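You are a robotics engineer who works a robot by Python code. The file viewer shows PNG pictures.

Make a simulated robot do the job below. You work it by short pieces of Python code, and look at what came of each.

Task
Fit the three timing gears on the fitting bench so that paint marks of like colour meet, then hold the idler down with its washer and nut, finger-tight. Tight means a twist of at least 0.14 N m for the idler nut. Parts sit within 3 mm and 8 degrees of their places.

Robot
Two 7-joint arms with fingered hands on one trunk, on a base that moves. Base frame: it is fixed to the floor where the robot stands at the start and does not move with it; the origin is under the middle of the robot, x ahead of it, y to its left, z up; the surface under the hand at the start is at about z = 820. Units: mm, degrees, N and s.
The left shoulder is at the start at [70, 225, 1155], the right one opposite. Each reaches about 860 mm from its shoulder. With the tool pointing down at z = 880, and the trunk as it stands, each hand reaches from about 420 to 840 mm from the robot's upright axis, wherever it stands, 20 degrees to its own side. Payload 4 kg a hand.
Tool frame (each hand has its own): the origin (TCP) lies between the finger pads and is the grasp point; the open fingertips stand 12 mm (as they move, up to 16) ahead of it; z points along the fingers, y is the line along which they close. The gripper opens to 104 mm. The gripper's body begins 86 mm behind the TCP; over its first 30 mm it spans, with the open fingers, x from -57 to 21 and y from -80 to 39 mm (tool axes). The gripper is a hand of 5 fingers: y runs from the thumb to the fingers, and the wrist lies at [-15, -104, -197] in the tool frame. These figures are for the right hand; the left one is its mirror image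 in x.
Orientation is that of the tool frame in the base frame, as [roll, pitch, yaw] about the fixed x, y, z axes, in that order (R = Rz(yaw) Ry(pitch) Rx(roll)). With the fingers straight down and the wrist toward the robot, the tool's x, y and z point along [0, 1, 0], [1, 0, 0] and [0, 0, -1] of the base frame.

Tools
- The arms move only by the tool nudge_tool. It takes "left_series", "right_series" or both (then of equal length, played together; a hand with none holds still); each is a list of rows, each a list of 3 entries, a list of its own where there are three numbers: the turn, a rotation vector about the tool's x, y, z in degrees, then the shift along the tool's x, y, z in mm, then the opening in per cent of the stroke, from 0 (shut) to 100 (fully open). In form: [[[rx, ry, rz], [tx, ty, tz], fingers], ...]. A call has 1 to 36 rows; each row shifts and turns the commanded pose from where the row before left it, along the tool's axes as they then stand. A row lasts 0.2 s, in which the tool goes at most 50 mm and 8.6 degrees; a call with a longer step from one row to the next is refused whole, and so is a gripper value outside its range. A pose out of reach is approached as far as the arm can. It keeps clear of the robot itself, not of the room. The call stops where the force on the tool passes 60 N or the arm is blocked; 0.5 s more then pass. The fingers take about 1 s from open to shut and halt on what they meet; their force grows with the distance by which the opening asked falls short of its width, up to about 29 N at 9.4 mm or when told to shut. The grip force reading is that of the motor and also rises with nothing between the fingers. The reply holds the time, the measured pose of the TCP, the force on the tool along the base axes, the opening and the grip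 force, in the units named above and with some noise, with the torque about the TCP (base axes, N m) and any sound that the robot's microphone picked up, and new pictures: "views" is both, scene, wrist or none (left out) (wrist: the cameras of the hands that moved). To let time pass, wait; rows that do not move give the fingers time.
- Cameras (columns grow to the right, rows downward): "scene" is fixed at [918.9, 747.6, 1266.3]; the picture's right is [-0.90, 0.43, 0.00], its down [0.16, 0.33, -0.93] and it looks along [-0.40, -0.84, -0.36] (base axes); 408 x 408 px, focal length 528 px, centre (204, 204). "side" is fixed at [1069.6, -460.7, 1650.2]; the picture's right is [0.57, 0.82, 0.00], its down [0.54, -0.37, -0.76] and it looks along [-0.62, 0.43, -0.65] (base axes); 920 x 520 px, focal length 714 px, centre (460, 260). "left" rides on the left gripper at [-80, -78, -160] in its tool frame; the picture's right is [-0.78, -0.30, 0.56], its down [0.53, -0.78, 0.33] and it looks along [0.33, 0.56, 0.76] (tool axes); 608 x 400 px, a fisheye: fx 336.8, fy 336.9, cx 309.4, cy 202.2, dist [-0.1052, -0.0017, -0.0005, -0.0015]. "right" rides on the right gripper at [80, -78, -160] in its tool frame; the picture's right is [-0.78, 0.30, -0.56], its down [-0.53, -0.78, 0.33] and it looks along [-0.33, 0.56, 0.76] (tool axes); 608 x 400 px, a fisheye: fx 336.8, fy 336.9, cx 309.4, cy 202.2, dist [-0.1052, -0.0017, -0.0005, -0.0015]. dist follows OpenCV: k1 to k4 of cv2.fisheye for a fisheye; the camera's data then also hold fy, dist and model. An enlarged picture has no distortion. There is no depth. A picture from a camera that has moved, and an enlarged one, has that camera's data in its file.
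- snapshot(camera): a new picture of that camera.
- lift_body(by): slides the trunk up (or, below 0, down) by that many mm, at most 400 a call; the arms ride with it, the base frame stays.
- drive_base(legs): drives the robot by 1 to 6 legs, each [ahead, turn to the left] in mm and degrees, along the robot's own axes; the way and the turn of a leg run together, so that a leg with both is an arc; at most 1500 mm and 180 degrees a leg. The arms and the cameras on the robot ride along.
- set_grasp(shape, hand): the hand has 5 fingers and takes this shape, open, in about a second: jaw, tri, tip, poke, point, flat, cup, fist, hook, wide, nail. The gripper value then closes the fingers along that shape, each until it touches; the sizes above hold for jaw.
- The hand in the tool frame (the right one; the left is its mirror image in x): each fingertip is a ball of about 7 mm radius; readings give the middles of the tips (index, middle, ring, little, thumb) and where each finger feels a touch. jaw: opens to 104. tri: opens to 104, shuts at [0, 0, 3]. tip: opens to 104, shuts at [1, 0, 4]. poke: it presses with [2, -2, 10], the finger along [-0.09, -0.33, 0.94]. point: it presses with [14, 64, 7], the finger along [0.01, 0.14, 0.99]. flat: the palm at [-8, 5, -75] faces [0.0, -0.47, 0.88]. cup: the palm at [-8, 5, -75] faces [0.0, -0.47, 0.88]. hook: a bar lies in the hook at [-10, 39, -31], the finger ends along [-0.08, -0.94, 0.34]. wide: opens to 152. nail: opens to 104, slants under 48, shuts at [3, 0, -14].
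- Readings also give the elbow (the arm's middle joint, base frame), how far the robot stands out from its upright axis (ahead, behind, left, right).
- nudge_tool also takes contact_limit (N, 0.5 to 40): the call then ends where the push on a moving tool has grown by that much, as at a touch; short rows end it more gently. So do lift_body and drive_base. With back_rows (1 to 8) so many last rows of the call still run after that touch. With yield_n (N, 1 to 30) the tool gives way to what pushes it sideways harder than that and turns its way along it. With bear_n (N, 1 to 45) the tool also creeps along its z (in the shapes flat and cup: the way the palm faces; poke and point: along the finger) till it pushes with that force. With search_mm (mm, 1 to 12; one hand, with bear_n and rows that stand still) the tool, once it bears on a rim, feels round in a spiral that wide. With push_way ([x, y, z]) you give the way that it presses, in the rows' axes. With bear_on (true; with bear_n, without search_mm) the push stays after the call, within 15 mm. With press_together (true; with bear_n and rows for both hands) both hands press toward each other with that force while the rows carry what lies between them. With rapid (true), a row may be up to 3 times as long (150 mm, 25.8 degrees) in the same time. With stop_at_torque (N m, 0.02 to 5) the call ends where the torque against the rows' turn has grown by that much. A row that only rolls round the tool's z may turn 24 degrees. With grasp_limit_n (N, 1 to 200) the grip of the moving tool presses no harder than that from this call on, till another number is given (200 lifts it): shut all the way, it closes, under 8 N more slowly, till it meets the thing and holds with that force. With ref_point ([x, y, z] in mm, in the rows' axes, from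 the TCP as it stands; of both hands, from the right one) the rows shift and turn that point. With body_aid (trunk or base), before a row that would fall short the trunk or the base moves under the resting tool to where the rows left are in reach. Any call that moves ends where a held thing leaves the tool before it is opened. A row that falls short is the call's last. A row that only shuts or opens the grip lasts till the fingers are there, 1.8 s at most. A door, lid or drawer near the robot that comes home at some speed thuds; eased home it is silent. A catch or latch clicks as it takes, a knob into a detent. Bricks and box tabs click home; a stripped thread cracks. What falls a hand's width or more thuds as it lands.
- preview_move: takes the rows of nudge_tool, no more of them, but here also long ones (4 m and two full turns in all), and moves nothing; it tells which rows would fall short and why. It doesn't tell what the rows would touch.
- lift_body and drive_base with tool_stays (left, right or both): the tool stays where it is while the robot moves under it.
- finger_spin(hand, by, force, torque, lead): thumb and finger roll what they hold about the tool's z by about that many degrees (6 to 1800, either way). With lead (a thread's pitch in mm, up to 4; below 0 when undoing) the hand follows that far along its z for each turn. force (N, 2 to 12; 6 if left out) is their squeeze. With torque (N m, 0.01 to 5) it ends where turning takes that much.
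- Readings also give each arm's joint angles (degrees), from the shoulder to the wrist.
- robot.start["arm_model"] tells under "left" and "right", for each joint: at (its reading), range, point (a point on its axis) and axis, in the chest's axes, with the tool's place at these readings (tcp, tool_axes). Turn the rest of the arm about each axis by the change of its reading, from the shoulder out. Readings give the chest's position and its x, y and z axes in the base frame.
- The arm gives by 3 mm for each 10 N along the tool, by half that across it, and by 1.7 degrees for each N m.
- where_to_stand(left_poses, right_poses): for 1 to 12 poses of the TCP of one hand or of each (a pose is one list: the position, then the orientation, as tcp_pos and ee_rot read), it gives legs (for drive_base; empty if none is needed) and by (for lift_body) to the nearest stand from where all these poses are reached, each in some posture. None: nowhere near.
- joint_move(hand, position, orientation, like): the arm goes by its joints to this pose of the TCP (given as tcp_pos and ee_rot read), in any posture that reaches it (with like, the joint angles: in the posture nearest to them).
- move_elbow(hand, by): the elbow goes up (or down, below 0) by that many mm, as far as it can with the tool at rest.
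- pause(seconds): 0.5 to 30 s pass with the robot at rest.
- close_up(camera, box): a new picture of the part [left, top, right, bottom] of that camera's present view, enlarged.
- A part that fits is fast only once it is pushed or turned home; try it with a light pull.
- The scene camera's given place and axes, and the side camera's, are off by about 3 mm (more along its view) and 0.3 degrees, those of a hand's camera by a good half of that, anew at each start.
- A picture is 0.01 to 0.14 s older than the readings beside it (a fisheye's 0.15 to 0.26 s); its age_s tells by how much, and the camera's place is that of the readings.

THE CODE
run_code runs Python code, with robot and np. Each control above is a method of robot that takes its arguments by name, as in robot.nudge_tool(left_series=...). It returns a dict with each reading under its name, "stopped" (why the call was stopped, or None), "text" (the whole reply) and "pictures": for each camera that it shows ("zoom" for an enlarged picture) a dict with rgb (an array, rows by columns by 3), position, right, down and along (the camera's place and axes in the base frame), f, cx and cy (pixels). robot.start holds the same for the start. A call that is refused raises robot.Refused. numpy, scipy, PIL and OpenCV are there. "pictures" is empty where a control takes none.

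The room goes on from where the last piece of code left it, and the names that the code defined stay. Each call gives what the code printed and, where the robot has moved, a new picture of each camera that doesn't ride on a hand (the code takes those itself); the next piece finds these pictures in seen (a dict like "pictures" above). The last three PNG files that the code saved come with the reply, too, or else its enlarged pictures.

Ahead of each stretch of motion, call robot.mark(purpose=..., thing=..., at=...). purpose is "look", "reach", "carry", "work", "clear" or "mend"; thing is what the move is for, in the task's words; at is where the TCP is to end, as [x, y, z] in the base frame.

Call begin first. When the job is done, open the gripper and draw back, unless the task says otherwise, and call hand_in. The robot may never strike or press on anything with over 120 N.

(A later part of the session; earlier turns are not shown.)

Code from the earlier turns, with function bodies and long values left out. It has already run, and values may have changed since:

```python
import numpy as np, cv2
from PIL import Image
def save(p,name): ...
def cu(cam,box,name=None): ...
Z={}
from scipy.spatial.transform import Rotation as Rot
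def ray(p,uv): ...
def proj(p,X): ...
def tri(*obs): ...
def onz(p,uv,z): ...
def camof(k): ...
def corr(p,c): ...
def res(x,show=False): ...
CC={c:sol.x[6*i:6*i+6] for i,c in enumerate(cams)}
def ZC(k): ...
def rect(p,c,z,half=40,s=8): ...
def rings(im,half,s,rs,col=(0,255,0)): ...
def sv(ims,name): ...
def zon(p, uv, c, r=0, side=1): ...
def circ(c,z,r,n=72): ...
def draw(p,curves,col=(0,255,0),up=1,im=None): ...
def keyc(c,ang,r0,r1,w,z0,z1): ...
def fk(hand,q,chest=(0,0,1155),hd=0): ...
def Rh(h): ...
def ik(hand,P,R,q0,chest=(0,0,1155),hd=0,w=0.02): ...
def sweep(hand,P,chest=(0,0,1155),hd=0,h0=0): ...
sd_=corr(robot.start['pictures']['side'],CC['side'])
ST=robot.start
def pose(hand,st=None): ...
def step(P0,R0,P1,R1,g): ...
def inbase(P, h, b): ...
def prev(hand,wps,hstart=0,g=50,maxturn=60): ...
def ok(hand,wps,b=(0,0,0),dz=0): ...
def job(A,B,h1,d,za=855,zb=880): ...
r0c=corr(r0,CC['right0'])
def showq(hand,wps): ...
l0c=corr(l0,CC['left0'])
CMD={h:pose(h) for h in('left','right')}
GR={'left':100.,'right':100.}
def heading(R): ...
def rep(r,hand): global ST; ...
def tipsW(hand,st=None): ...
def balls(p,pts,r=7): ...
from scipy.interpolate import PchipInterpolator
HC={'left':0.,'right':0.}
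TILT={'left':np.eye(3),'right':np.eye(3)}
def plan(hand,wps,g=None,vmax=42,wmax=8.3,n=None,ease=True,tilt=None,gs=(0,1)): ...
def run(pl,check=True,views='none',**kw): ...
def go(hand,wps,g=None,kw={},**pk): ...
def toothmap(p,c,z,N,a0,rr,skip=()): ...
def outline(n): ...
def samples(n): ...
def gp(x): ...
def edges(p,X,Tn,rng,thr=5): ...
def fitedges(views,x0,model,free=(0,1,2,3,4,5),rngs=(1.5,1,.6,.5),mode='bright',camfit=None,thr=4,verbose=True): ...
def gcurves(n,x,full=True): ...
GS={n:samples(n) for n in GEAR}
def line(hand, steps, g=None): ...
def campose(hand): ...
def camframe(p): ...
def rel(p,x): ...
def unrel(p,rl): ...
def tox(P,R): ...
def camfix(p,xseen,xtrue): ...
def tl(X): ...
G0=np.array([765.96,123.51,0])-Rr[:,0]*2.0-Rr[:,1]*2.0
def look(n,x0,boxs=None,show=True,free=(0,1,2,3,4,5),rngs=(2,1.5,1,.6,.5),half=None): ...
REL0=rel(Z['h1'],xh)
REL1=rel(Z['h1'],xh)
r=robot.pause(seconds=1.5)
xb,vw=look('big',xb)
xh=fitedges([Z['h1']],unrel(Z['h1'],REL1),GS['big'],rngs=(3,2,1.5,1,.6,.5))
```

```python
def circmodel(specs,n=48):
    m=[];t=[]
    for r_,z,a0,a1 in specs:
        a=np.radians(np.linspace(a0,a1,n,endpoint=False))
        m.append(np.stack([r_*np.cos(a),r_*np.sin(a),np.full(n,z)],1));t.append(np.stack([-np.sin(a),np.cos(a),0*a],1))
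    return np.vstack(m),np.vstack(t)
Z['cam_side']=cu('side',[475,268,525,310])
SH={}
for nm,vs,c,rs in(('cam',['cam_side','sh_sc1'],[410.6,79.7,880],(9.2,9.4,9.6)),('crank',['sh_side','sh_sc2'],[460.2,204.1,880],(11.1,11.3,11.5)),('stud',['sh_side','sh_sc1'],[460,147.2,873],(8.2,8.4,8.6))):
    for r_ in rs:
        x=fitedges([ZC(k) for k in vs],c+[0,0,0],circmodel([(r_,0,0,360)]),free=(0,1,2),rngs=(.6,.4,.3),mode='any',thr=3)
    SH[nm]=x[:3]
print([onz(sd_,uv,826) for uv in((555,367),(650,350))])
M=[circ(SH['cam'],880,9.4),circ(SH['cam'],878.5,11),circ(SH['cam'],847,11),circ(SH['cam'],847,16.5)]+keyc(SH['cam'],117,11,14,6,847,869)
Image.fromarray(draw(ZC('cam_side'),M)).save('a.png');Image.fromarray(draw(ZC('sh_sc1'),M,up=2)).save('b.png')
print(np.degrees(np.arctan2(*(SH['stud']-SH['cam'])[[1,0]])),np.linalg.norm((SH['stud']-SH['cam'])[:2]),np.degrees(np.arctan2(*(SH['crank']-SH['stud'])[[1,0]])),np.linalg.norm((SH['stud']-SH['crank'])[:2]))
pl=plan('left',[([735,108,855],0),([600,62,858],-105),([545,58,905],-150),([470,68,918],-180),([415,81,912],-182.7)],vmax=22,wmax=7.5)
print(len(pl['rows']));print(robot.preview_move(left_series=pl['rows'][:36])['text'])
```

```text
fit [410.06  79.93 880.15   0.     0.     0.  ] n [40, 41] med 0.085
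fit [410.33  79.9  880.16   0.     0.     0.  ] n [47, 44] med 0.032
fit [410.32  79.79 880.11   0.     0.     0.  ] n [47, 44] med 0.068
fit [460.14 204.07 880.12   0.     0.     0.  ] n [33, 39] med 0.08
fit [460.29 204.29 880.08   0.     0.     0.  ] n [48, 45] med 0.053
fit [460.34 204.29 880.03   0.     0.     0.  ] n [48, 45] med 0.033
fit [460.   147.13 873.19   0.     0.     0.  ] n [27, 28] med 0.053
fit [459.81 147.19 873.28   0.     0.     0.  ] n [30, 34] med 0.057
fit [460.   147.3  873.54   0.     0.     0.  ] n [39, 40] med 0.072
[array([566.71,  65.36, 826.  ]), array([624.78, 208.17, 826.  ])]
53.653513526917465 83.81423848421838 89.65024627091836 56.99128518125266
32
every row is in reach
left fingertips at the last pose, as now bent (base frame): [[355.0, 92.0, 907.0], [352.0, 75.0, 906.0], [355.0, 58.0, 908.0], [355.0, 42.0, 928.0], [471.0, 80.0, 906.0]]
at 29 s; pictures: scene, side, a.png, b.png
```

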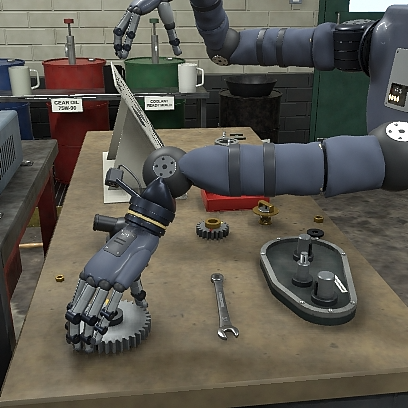

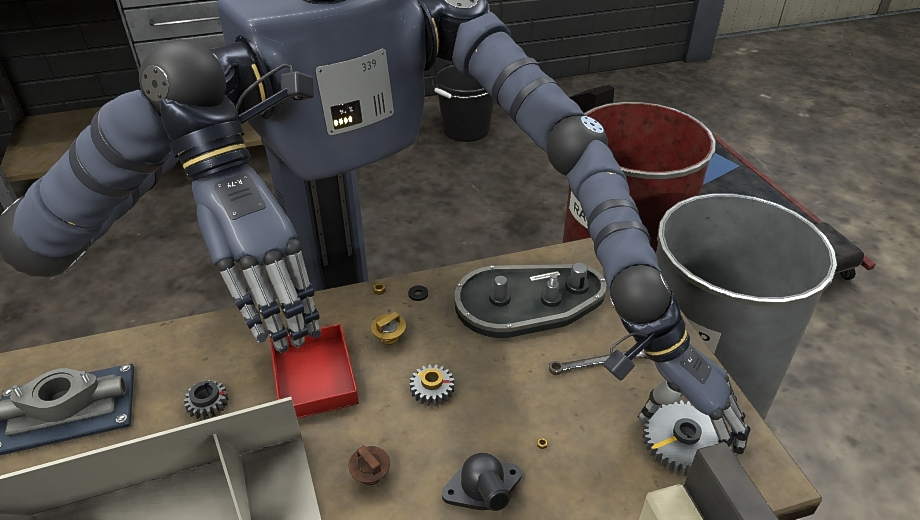

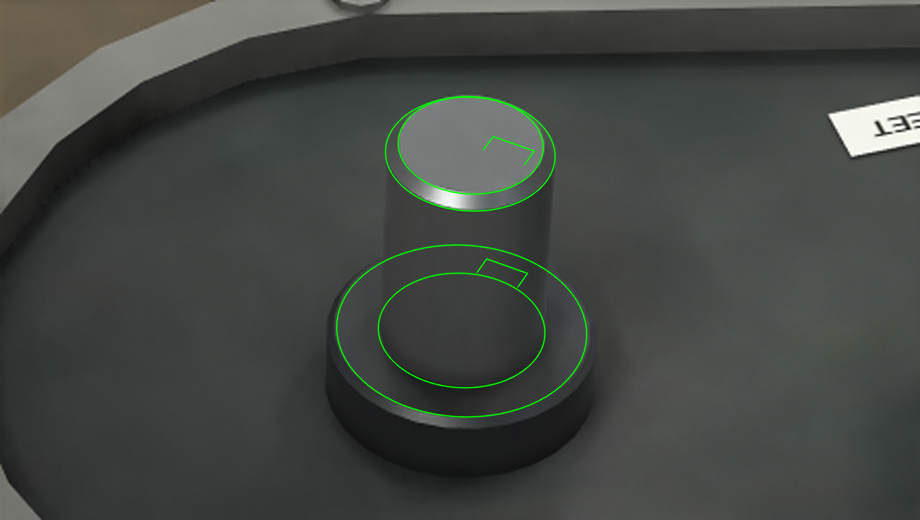

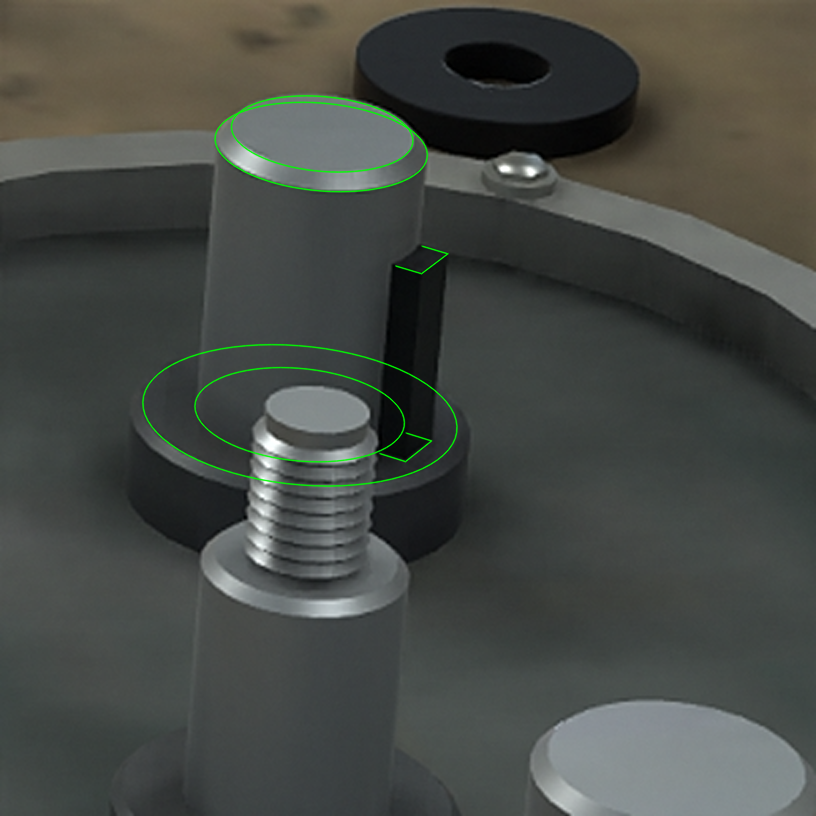

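```python
SH['cam']=np.array([410.33,79.85,880.1]);SH['stud']=np.array([459.95,147.25,873.2]);SH['crank']=np.array([460.32,204.29,880.05])
def gear_in_cmd(hand,x):
    P,R=CMD[hand];p,r_=gp(x);return R.T@(p-P),R.T@r_
def gear_pred(hand,gc):
    P,R=CMD[hand];return tox(P+R@gc[0],R@gc[1])
GC=gear_in_cmd('left',xb);REL2=rel(Z['h1'],xh)
robot.mark(purpose='carry',thing='large timing gear',at=[612,62,861])
pl=plan('left',[([735,108,855],0),([612,62,861],-103)],vmax=22,wmax=7.6)
print(len(pl['rows']))
r=run({'left':pl})
Z['h1']=cu('left',[200,110,420,400],'c.png')
xh=fitedges([Z['h1']],unrel(Z['h1'],REL2),GS['big'],rngs=(3,2,1.5,1,.6,.5));print('expected',unrel(Z['h1'],REL2))
print('pred',gear_pred('left',GC))
xb,vw=look('big',xh+[-1,0,2.5,0,0,0],rngs=(3,2,1.5,1,.6,.5))
```

```text
19
t 32.5 stop: stopped in row 16 (left hand): the held thing left the tool; the commanded pose is now the measured one | tcp [643.   71.9 865.2] h -76.50 tilt [ 0.53 -0.49] F [0.4, -0.2, -0.7] T [-0.02, -0.03, -0.02] w 87.7 g 0.1
   tips [[-6.2, 50.2, 3.8], [10.8, 50.1, 3.9], [27.7, 51.9, 0.1], [41.9, 51.2, -15.6], [-0.1, -50.9, 2.5]] q [67.2, 21.9, -62.7, 61.1, 89.5, -67.9, -48.0]
   left joints allow a turn about the tool's z of : [30.0, -170.0]
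   stopped in row 16 (left hand) : the held thing left the tool; the commanded pose is now the measured one
   cmd [612.  62. 861.] -103.0
fit [647.88  63.67 859.99   0.88  -3.5  159.64] n [41] med 0.128
expected [645.08  67.89 866.15  -1.77  -1.31 159.88]
pred [612.79  57.13 858.21  -1.49  -0.19 133.56]
fit [648.15  62.11 861.3   -1.11  -5.78 160.21] n [35, 58] med 0.091
at 33 s; pictures: scene, side, c.png, a.png, b.png
```

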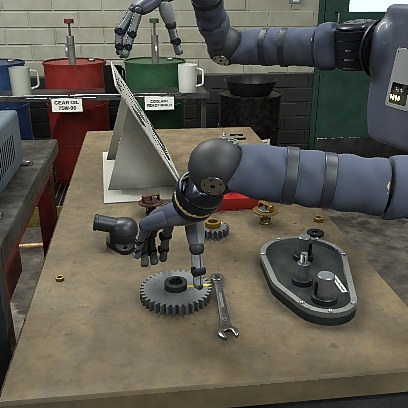

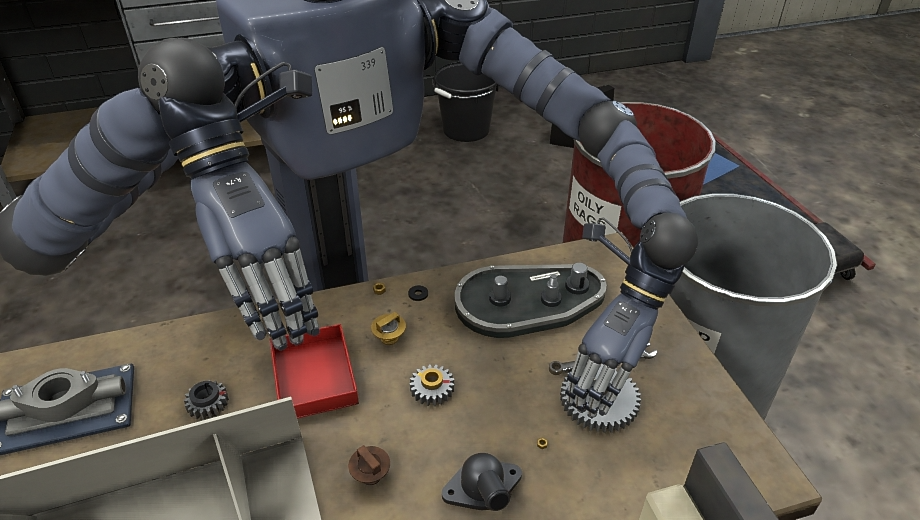

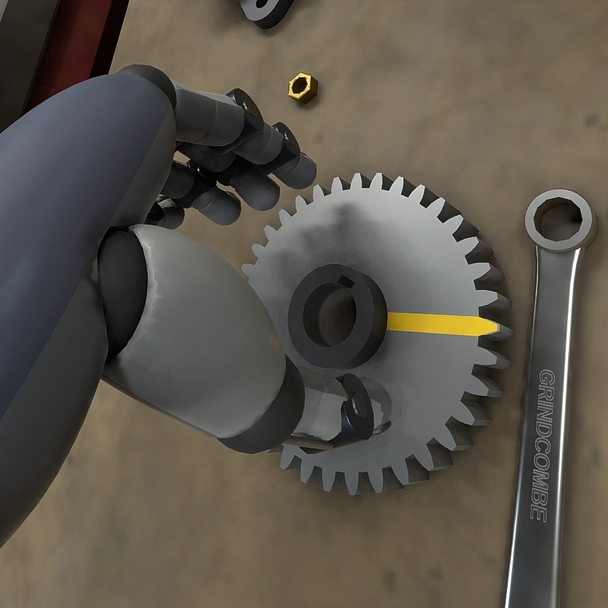

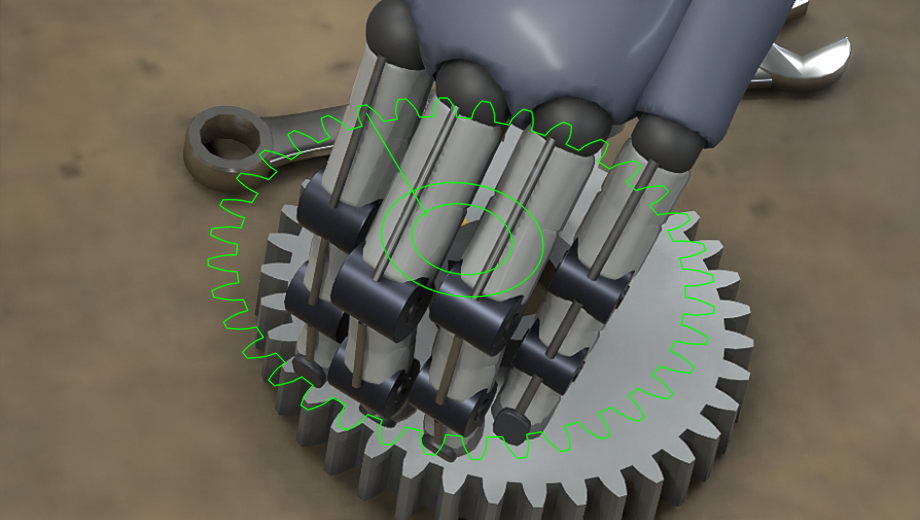

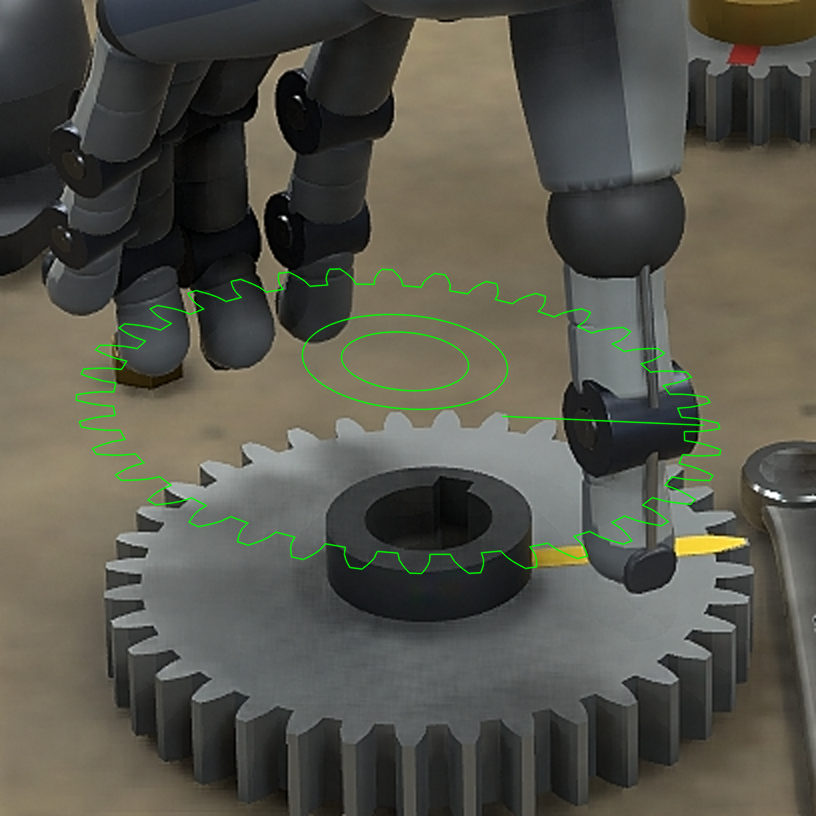

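```python
c=onz(vw[1],(428/2,517/2),848.8);m=onz(vw[1],(747/2,543/2),838.8);a0=np.degrees(np.arctan2(*(m-c)[[1,0]]));print(c,a0)
xb,vw=look('big',np.array([c[0],c[1],838.8,0,0,a0]),rngs=(2,1.5,1,.6,.5))
xh=fitedges([Z['h1']],xb+[1,0,-2,0,0,0],GS['big'],rngs=(3,2,1.5,1,.6,.5))
hc=camfix(Z['h1'],xh,xb)
def camR(p): return np.stack([p['right'],p['down'],p['along']],1)
# nominal camera axes in the tool frame, from the start (tool exactly at h=0)
CR={'left':Rh(0).T@camR(l0c),'right':Rh(0).T@camR(r0c)}
CP={'left':Rh(0).T@(l0c['position']-[493.1,100.2,1044.8]),'right':Rh(0).T@(r0c['position']-[535.3,-308.7,1153.5])}
print(CP)
def toolfromcam(hand,p):
    R=camR(p)@CR[hand].T;U,_,V=np.linalg.svd(R);R=U@V
    return p['position']-R@CP[hand],R
P,R=toolfromcam('left',hc);print(P,heading(R),np.degrees(R[:2,2]))
print('spanner now',[onz(corr(seen['side'],CC['side']),uv,826) for uv in((555,367),(650,350))])
```

```text
[649.78  78.02 848.8 ] 163.1576889186394
fit [649.92  78.51 839.    -0.07   0.06 163.89] n [273, 336] med 0.046
fit [649.03  78.28 835.94  -0.06   0.22 164.36] n [283] med 0.038
{'left': array([ -79.92,  -76.33, -161.59]), 'right': array([  80.15,  -76.69, -158.94])}
[642.54  72.4  864.64] -77.01083652954375 [ 0.51 -0.53]
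spanner now [array([566.71,  65.36, 826.  ]), array([624.78, 208.17, 826.  ])]
at 33 s; pictures: a.png, b.png
```

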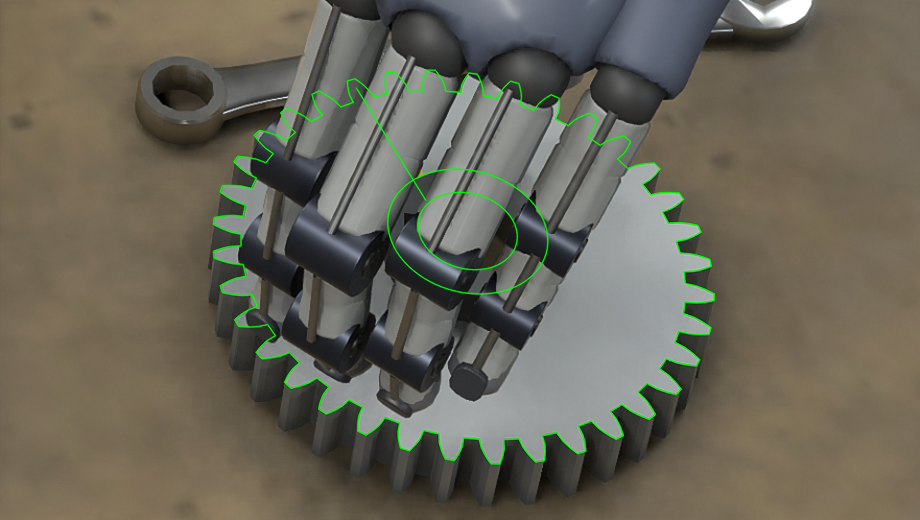

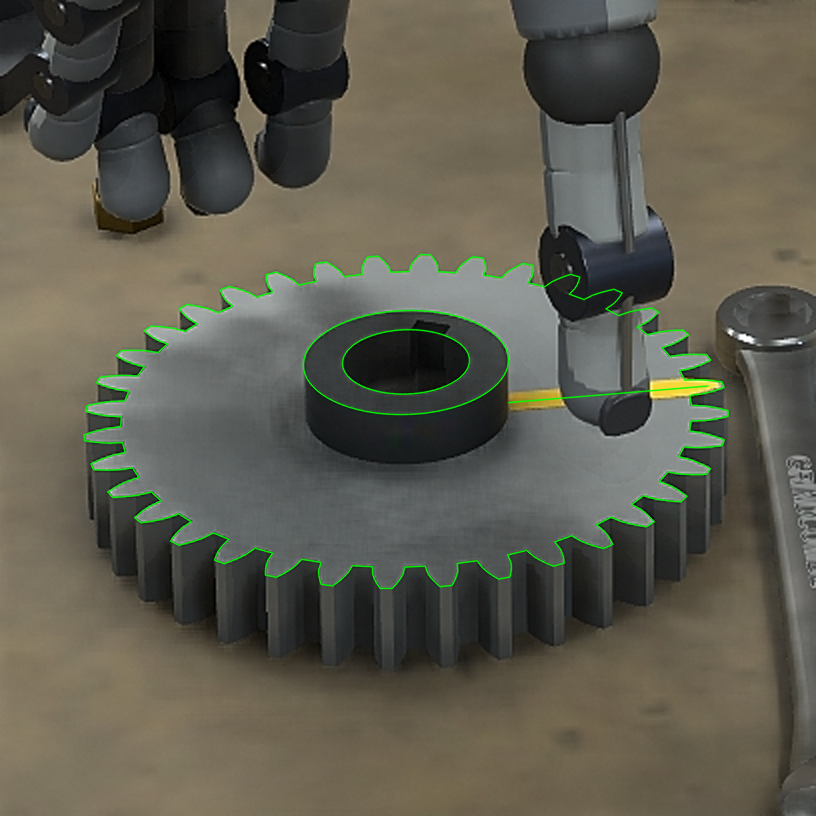

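```python
def Rx(t): return Rot.from_euler('x',t,degrees=True).as_matrix()
def plan(hand,wps,g=None,vmax=42,wmax=8.2,n=None,ease=True,tilt=None,gs=(0,1)):
    P0=CMD[hand][0];K=np.array([list(P0)+[HC[hand]]]+[list(P)+[h] for P,h in wps],float)
    seg=np.maximum(np.linalg.norm(np.diff(K[:,:3],axis=0),axis=1)/vmax,np.abs(np.diff(K[:,3]))/wmax)+1e-6
    s=np.r_[0,np.cumsum(seg)];f=PchipInterpolator(s,K) if len(K)>2 else (lambda t:K[0]+np.outer(np.atleast_1d(t)/s[-1],K[1]-K[0]))
    D=f(np.linspace(0,s[-1],2001));c=np.r_[0,np.cumsum(np.maximum(np.linalg.norm(np.diff(D[:,:3],axis=0),axis=1)/vmax,np.abs(np.diff(D[:,3]))/wmax)+1e-12)]
    soft=ease==2
    if n is None: n=max(1,int(np.ceil(c[-1]+(3.1 if soft else 1.6 if ease and c[-1]>1 else 0))))
    w=np.ones(n)
    if soft and n>=7: w[:3]=[.25,.5,.8];w[-3:]=[.75,.45,.2]
    elif ease and n>=4: w[0]=.45;w[-1]=.3;w[-2]=.7
    u=np.cumsum(w)/w.sum();Q=np.stack([np.interp(u*c[-1],c,D[:,i]) for i in range(4)],1)
    g0=GR[hand];g=g0 if g is None else g
    T0=TILT[hand];T1=T0 if tilt is None else tilt;dv=Rot.from_matrix(T1@T0.T).as_rotvec()
    rows=[];P,R=CMD[hand];poses=[]
    for i in range(n):
        P1=Q[i,:3];R1=Rh(Q[i,3])@Rot.from_rotvec(dv*u[i]).as_matrix()@T0
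        rows.append(step(P,R,P1,R1,g0+(g-g0)*np.clip((u[i]-gs[0])/(gs[1]-gs[0]),0,1)));P,R=P1,R1;poses.append((P,R))
    return dict(rows=rows,end=(P,R),h=K[-1,3],g=g,tilt=T1,poses=poses)
def line(hand,steps,g=None,tilt=None):
    rows=[];P,R=CMD[hand];g0=GR[hand];g=g0 if g is None else g;T=TILT[hand] if tilt is None else tilt;poses=[]
    for i,(P1,h) in enumerate(steps):
        P1=np.array(P1,float);R1=Rh(h)@T;rows.append(step(P,R,P1,R1,g0+(g-g0)*min(1,(i+1)/max(1,min(3,len(steps))))));P,R=P1,R1;poses.append((P,R))
    return dict(rows=rows,end=(P,R),h=steps[-1][1],g=g,tilt=T,poses=poses)
def setcmd(hand,P,R,h):
    CMD[hand]=(np.array(P,float),R);HC[hand]=h;TILT[hand]=Rh(h).T@R
setcmd('left',[642.5,72.4,864.6],pose('left')[1],-76.5);GR['left']=58.
hp=-21.1;yv=Rh(hp)[:,1]
G0=np.array([649.92,78.51,0])+yv*(33.0+1.5);print(G0)
robot.mark(purpose='mend',thing='large timing gear',at=[G0[0],G0[1],864])
r=go('left',[([652,71,880],-66),([G0[0],G0[1],884],hp)],tilt=Rx(5),g=66)
r=robot.set_grasp(shape='tri',hand='left');rep(r,'left');GR['left']=100.
pl=line('left',[([G0[0],G0[1],z],hp) for z in(882,877,871,866,863)])
for rw,g in zip(pl['rows'],(80,62,50.5,50.5,50.5)): rw[2]=g
pl['g']=50.5
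r=run({'left':pl})
xb,vw=look('big',xb,show=False)
Z['h1']=cu('left',[220,170,400,380]);xh=fitedges([Z['h1']],xb+[0,0,-2.5,0,0,0],GS['big'],rngs=(3,2,1.5,1,.6,.5));hc=camfix(Z['h1'],xh,xb)
P,R=toolfromcam('left',hc);print('tool by cam',P,heading(R),np.degrees(R[:2,2]));T=P+np.array(ST['left_fingertips'])[[0,1,4]]@R.T;print(T)
Z['k2']=cu('side',[575,370,645,425]);Z['k3']=cu('scene',[145,250,200,305])
Image.fromarray(draw(ZC('k2'),balls(ZC('k2'),T[:2],6.4)+balls(ZC('k2'),T[2:],7.7))).save('a.png')
Image.fromarray(draw(ZC('k3'),balls(ZC('k3'),T[:2],6.4)+balls(ZC('k3'),T[2:],7.7),up=2)).save('b.png')
Image.fromarray(draw(hc,balls(hc,T[:2],6.4)+balls(hc,T[2:],7.7))).save('c.png')
```

```text
[682.11  66.09   0.  ]
t 34.8 stop: None | tcp [682.6  65.6 881.4] h -20.81 tilt [-4.89  1.75] F [0.1, 0.2, 0.6] T [-0.02, 0.03, -0.02] w 96.7 g 0.1
   tips [[-6.1, 56.7, 4.6], [11.3, 57.0, 3.5], [28.5, 56.6, 0.3], [43.1, 55.9, -18.3], [0.4, -57.8, 2.1]] q [72.1, 19.1, -70.3, 67.8, 55.7, -66.7, 26.1]
   left joints allow a turn about the tool's z of : [60.0, -90.0]
   cmd [682.11  66.09 884.  ] -21.1
t 35.7 stop: None | tcp [682.5  65.6 881.5] h -20.91 tilt [-4.89  1.76] F [-0.2, 0.4, 0.4] T [0.01, 0.02, 0.0] w 96.1 g 0.1
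   tips [[-8.7, 59.4, 2.6], [8.6, 58.6, 4.1], [25.1, -7.0, -52.6], [36.7, -8.7, -55.7], [0.1, -58.6, 2.0]] q [72.1, 19.1, -70.3, 67.9, 55.7, -66.7, 26.1]
t 37.4 stop: None | tcp [681.9  65.8 861.4] h -20.91 tilt [-4.89  1.76] F [0.4, -0.4, 0.0] T [-0.02, 0.0, 0.01] w 48.6 g 0.2
   tips [[-8.0, 32.7, 3.2], [8.8, 31.8, 2.9], [25.7, -7.3, -55.1], [36.3, -8.3, -62.3], [-0.2, -28.0, 2.5]] q [70.2, 18.8, -70.7, 67.1, 54.5, -64.7, 26.0]
   left joints allow a turn about the tool's z of : [60.0, -90.0]
   cmd [682.11  66.09 863.  ] -21.1
fit [649.93  78.56 839.02  -0.01   0.02 163.91] n [208, 341] med 0.045
fit [652.15  78.06 835.52  -0.19   0.18 163.8 ] n [173] med 0.028
tool by cam [679.77  65.01 863.39] -20.789173794261796 [-4.77  1.8 ]
[[707.11  46.07 857.3 ]
 [712.26  62.09 857.67]
 [653.42  74.8  863.39]]
at 37 s; pictures: scene, side, a.png, b.png, c.png
```

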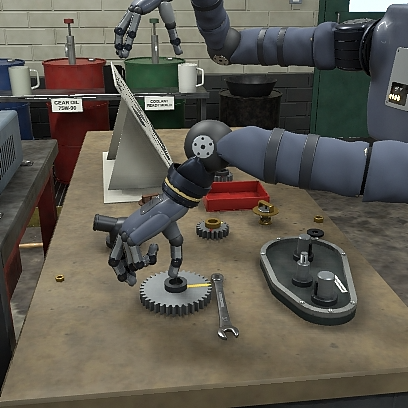

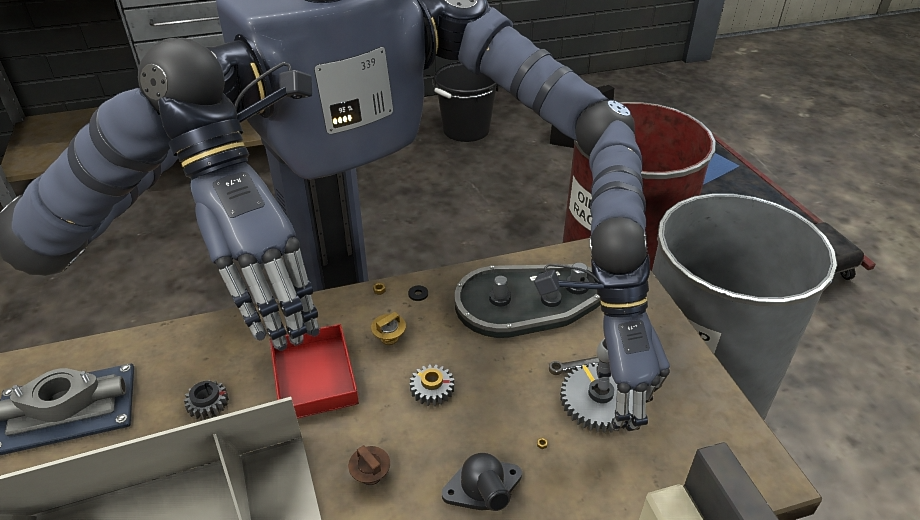

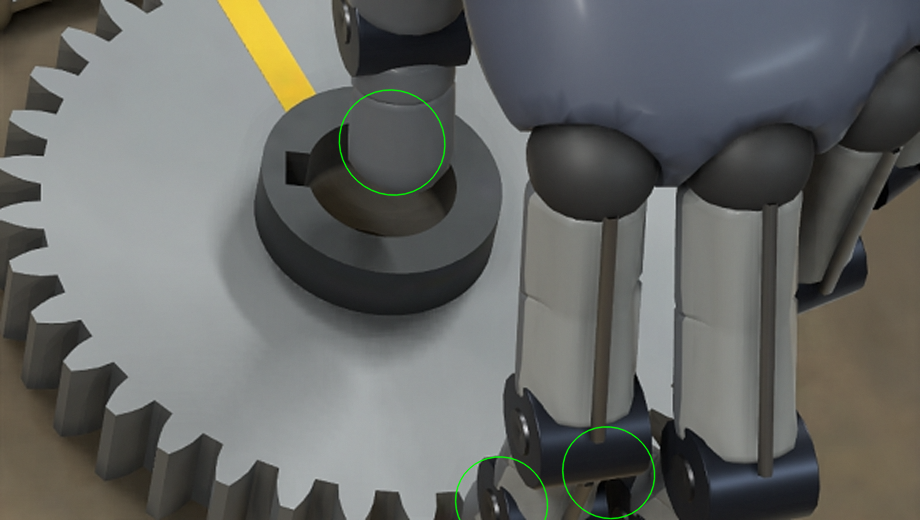

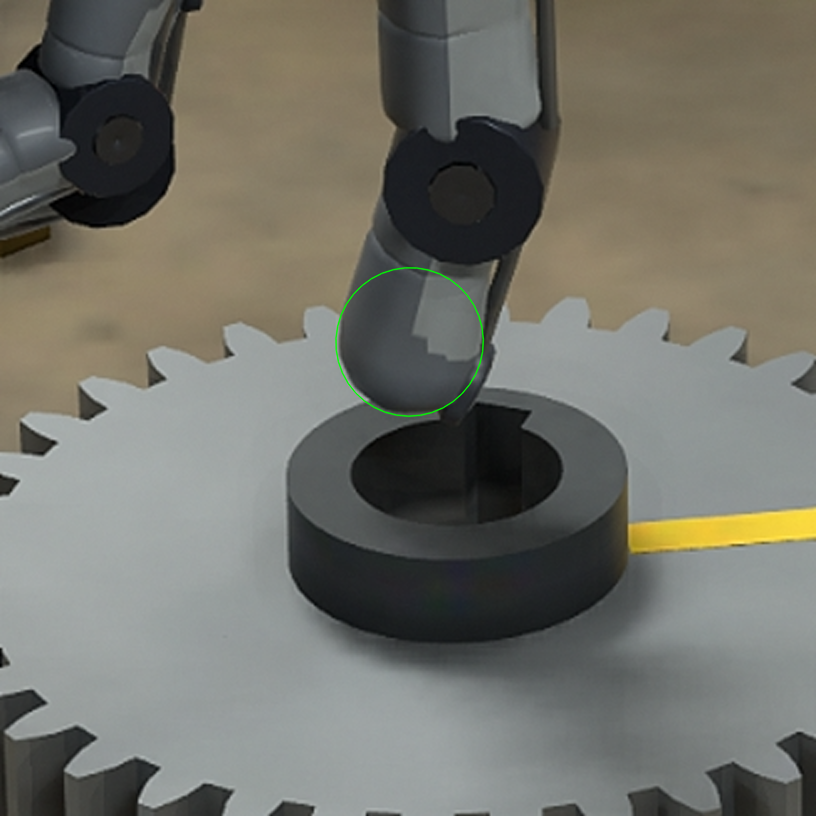

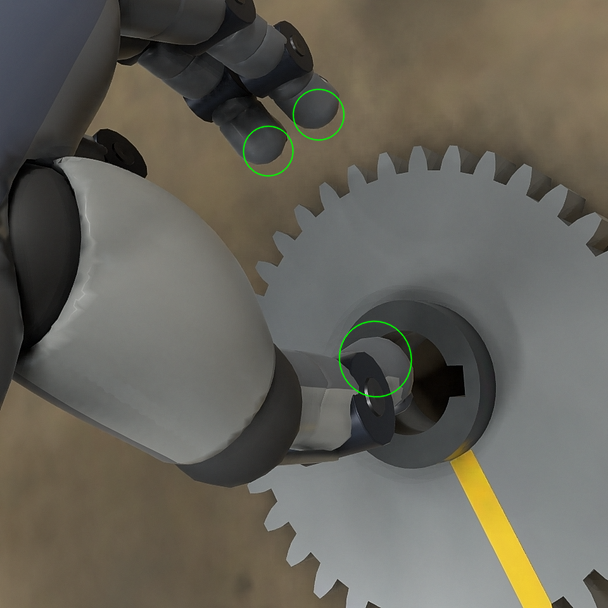

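```python
th,e=tri((ZC('k2'),(401,138)),(ZC('k3'),(205,170)));xv=Rh(hp)[:,0];d=th-[649.92,78.53,0];print(th,e,d@yv,d@xv)
G0=G0-yv*0.8+xv*0.9
robot.mark(purpose='reach',thing='large timing gear',at=[G0[0],G0[1],840])
r=run({'left':line('left',[([G0[0],G0[1],z],hp) for z in(861.5,860,859)],g=55.5)})
def handlook(n,xtrue,hand='left',box=[220,170,400,380]):
    p=cu(hand,box);x=fitedges([p],xtrue+[0,0,-2 if hand=='left' else 0,0,0,0],GS[n],rngs=(3,2,1.5,1,.6,.5));hc=camfix(p,x,xtrue)
    P,R=toolfromcam(hand,hc);print('tool by cam',P,'h %.2f'%heading(R),np.degrees(R[:2,2]));return p,x,hc,P,R
p,xh,hc,P,R=handlook('big',xb);T=P+np.array(ST['left_fingertips'])[[0,1,4]]@R.T;print(T)
Z['k2']=cu('side',[575,370,645,425]);Z['k3']=cu('scene',[145,250,200,305])
Image.fromarray(draw(ZC('k2'),balls(ZC('k2'),T[:2],6.4)+balls(ZC('k2'),T[2:],7.7))).save('a.png')
Image.fromarray(draw(ZC('k3'),balls(ZC('k3'),T[:2],6.4)+balls(ZC('k3'),T[2:],7.7),up=2)).save('b.png')
Image.fromarray(draw(hc,balls(hc,T[:2],6.4)+balls(hc,T[2:],7.7))).save('c.png')
```

```text
[653.87  75.99 864.23] [0.02, 0.02] 4.603751419048011 -0.950366859672698
t 38.4 stop: None | tcp [683.1  66.1 857.9] h -20.91 tilt [-4.89  1.76] F [0.2, 0.6, 0.2] T [-0.01, 0.0, 0.0] w 56.4 g 0.1
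   tips [[-8.9, 34.9, 3.8], [9.1, 34.4, 4.4], [25.7, -7.3, -55.1], [36.3, -8.3, -62.3], [-0.8, -36.7, 3.0]] q [69.9, 18.8, -70.7, 66.7, 54.4, -64.3, 25.7]
   left joints allow a turn about the tool's z of : [60.0, -90.0]
   cmd [681.68  67.22 859.  ] -21.1
fit [651.89  79.21 835.07  -0.23   0.06 163.76] n [166] med 0.026
tool by cam [680.56  65.97 859.9 ] h -20.78 [-4.77  1.78]
[[709.59  45.44 853.02]
 [715.45  62.46 852.45]
 [645.85  78.28 860.17]]
at 38 s; pictures: scene, side, a.png, b.png, c.png
```

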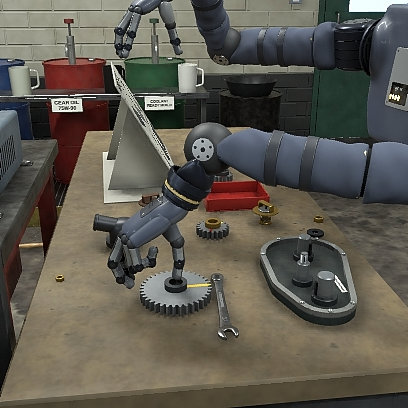

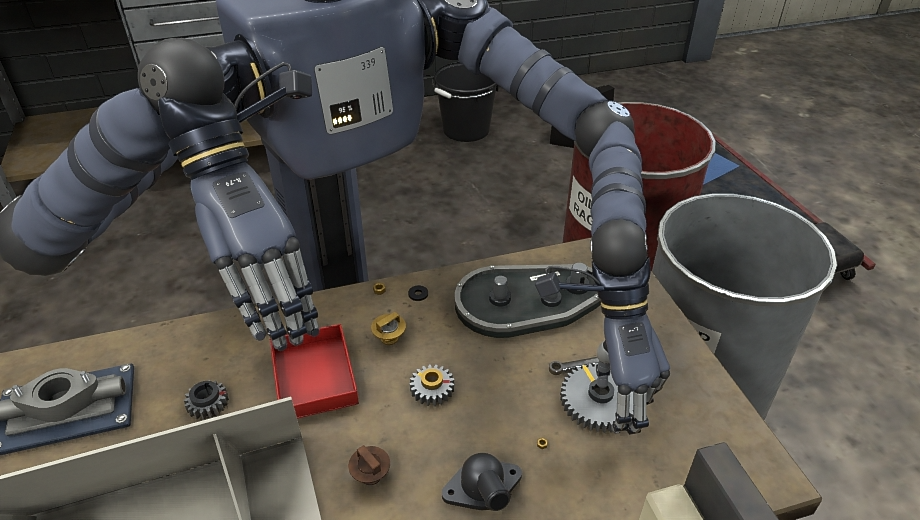

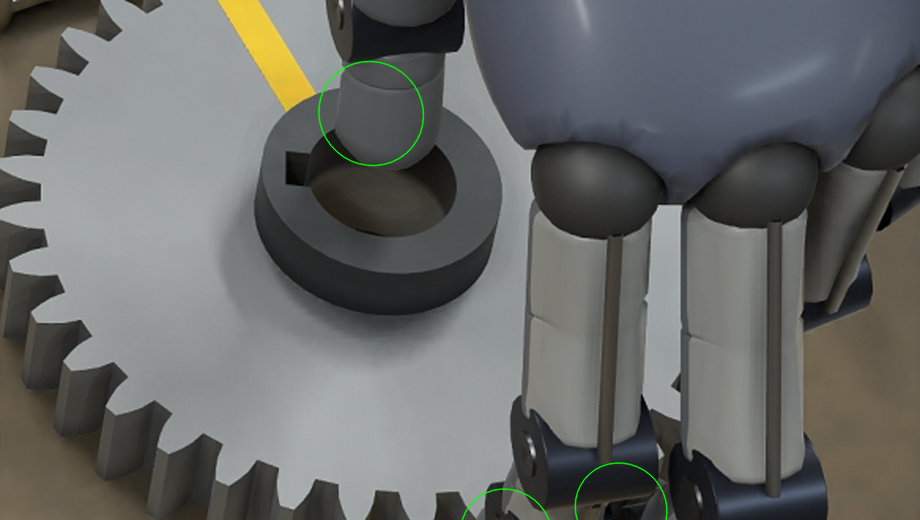

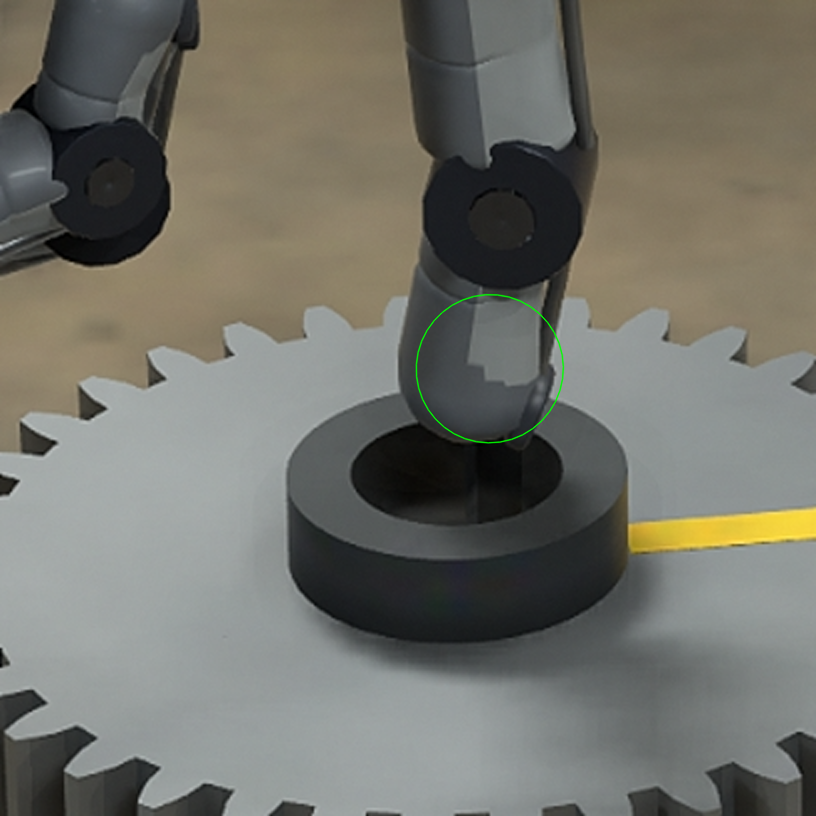

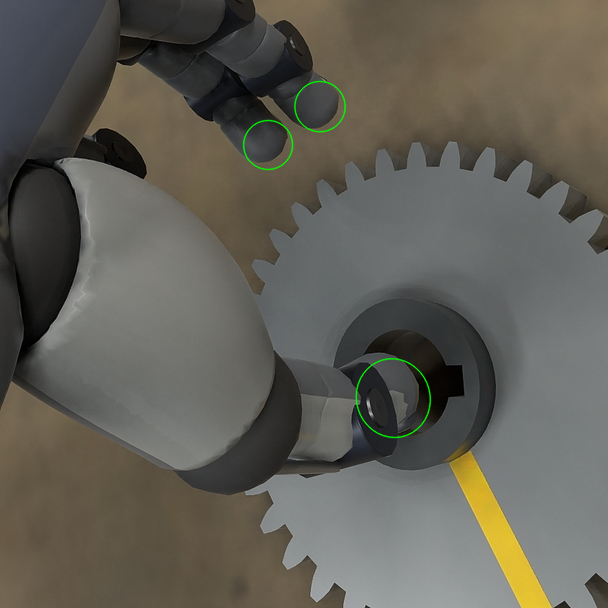

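```python
th,e=tri((ZC('k2'),(387,117)),(ZC('k3'),(236,185)));d=th-[649.92,78.53,0];print(th,e,d@yv,d@xv)
G0=G0+yv*(0.8-d@yv)-xv*(d@xv);zt=859-(th[2]-839.6);print(G0,zt)
r=run({'left':line('left',[([G0[0],G0[1],z],hp) for z in list(np.linspace(859,zt+3,7))+[zt+1.3,zt]])},contact_limit=3)
p,xh,hc,P,R=handlook('big',xb);T=P+np.array(ST['left_fingertips'])[[0,1,4]]@R.T;print(T)
Z['k2']=cu('side',[575,375,660,440],'a.png');Z['k3']=cu('scene',[125,250,200,320]);Image.fromarray(draw(ZC('k3'),[],up=2)).save('b.png');save(p,'c.png')
```

```text
[648.17  79.21 861.02] [0.09, 0.09] -1.8787055825732308 0.004451960436850603
[684.18  66.25   0.  ] 837.5822266025177
t 40.5 stop: None | tcp [686.2  65.9 836.1] h -20.91 tilt [-4.89  1.76] F [0.3, -0.1, 0.1] T [0.03, 0.0, 0.0] w 56.4 g 0.0
   tips [[-8.9, 34.9, 3.8], [9.1, 34.4, 4.4], [25.7, -7.3, -55.1], [36.3, -8.3, -62.3], [-0.8, -36.7, 3.0]] q [68.8, 18.1, -72.6, 64.4, 54.3, -61.1, 25.6]
   left joints allow a turn about the tool's z of : [50.0, -80.0]
   cmd [684.18  66.25 837.58] -21.1
fit [651.64  79.33 834.52  -0.08   0.13 163.78] n [146] med 0.025
tool by cam [683.24  64.77 838.79] h -20.79 [-4.79  1.75]
[[712.26  44.23 831.91]
 [718.13  61.26 831.33]
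 [648.53  77.09 839.06]]
at 40 s; pictures: scene, side, a.png, b.png, c.png
```

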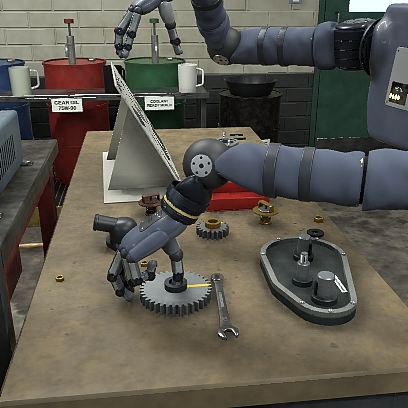

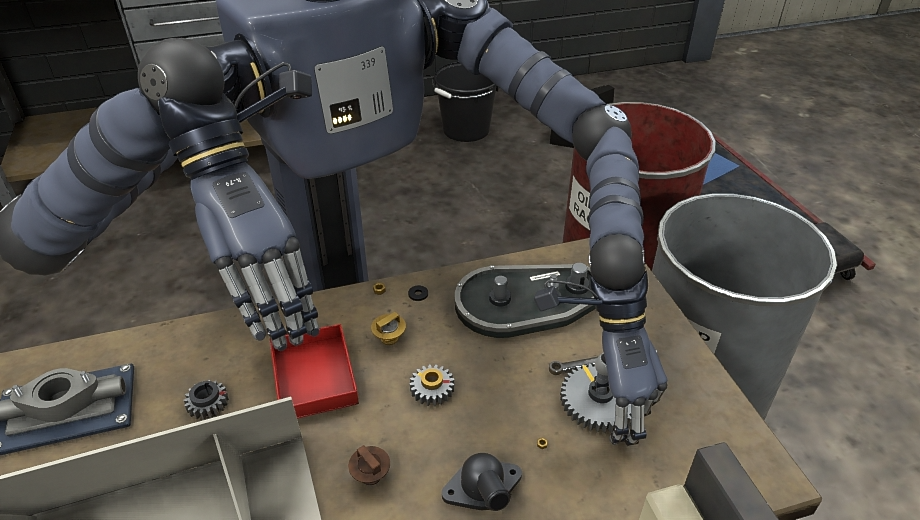

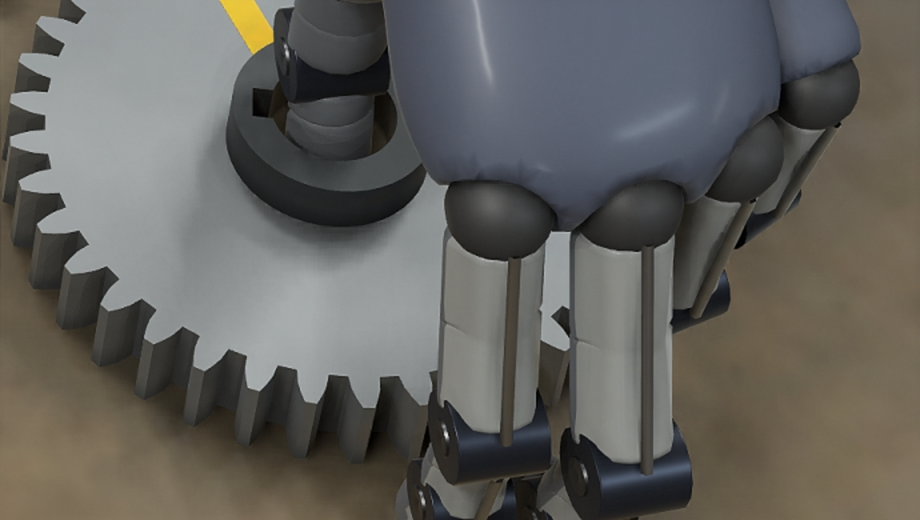

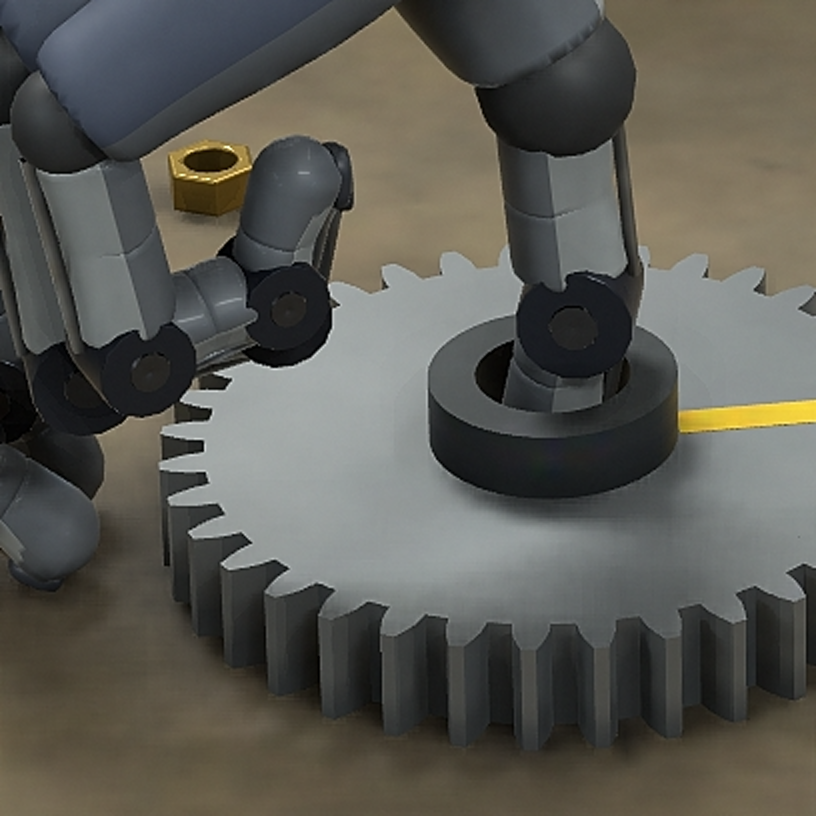

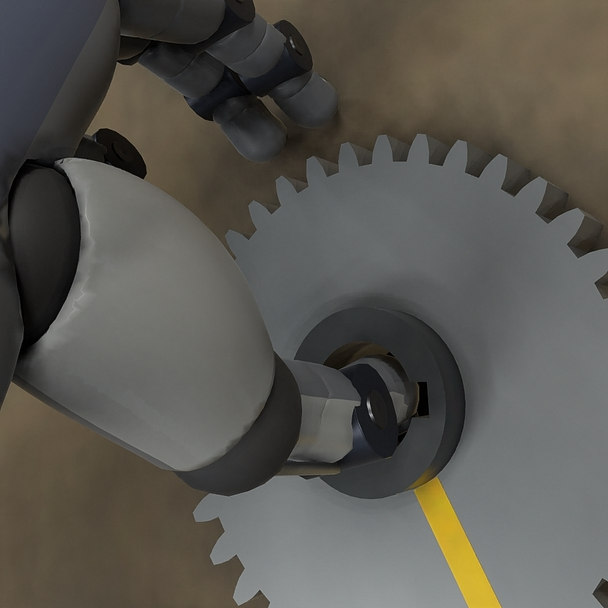

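```python
G1=G0-yv*2.7
pl=line('left',[([*(G0+(G1-G0)*u)[:2],zt],hp) for u in(.5,1,1,1,1)])
for rw,g in zip(pl['rows'],(50,45,40,35,29)): rw[2]=g
pl['g']=29
r=run({'left':pl})
xb,vw=look('big',xb,show=False)
p,xh,hc,P,R=handlook('big',xb);REL0=rel(p,xh)
Z['k3']=cu('scene',[125,250,200,320]);Image.fromarray(draw(ZC('k3'),[],up=2)).save('b.png');save(p,'c.png')
```

```text
t 42.4 stop: None | tcp [681.3  66.9 835.3] h -20.91 tilt [-4.79  1.72] F [-2.1, 0.5, 0.6] T [-0.02, -0.11, 0.0] w 34.0 g 21.7
   tips [[-10.5, 25.0, 4.3], [9.0, 25.9, 2.8], [25.2, -7.5, -62.5], [35.4, -6.3, -69.1], [0.2, -27.3, 3.0]] q [68.6, 18.6, -72.6, 65.4, 54.0, -61.2, 26.1]
   left_mean force : [-2.83, 1.19, -0.09]
   left_touch : [[-7.0, 22.9, 4.2], [6.0, 23.2, 4.7], None, None, [0.3, -21.9, 2.9]]
   right_mean force : [0.06, -0.27, 0.22]
   left joints allow a turn about the tool's z of : [60.0, -80.0]
   cmd [681.66  67.22 837.58] -21.1
fit [650.11  78.47 839.02   0.     0.03 163.87] n [213, 302] med 0.044
fit [653.44  77.12 836.04  -0.25  -0.   163.79] n [169] med 0.024
tool by cam [679.24  66.5  837.14] h -20.79 [-4.78  1.78]
at 42 s; pictures: scene, side, b.png, c.png
```

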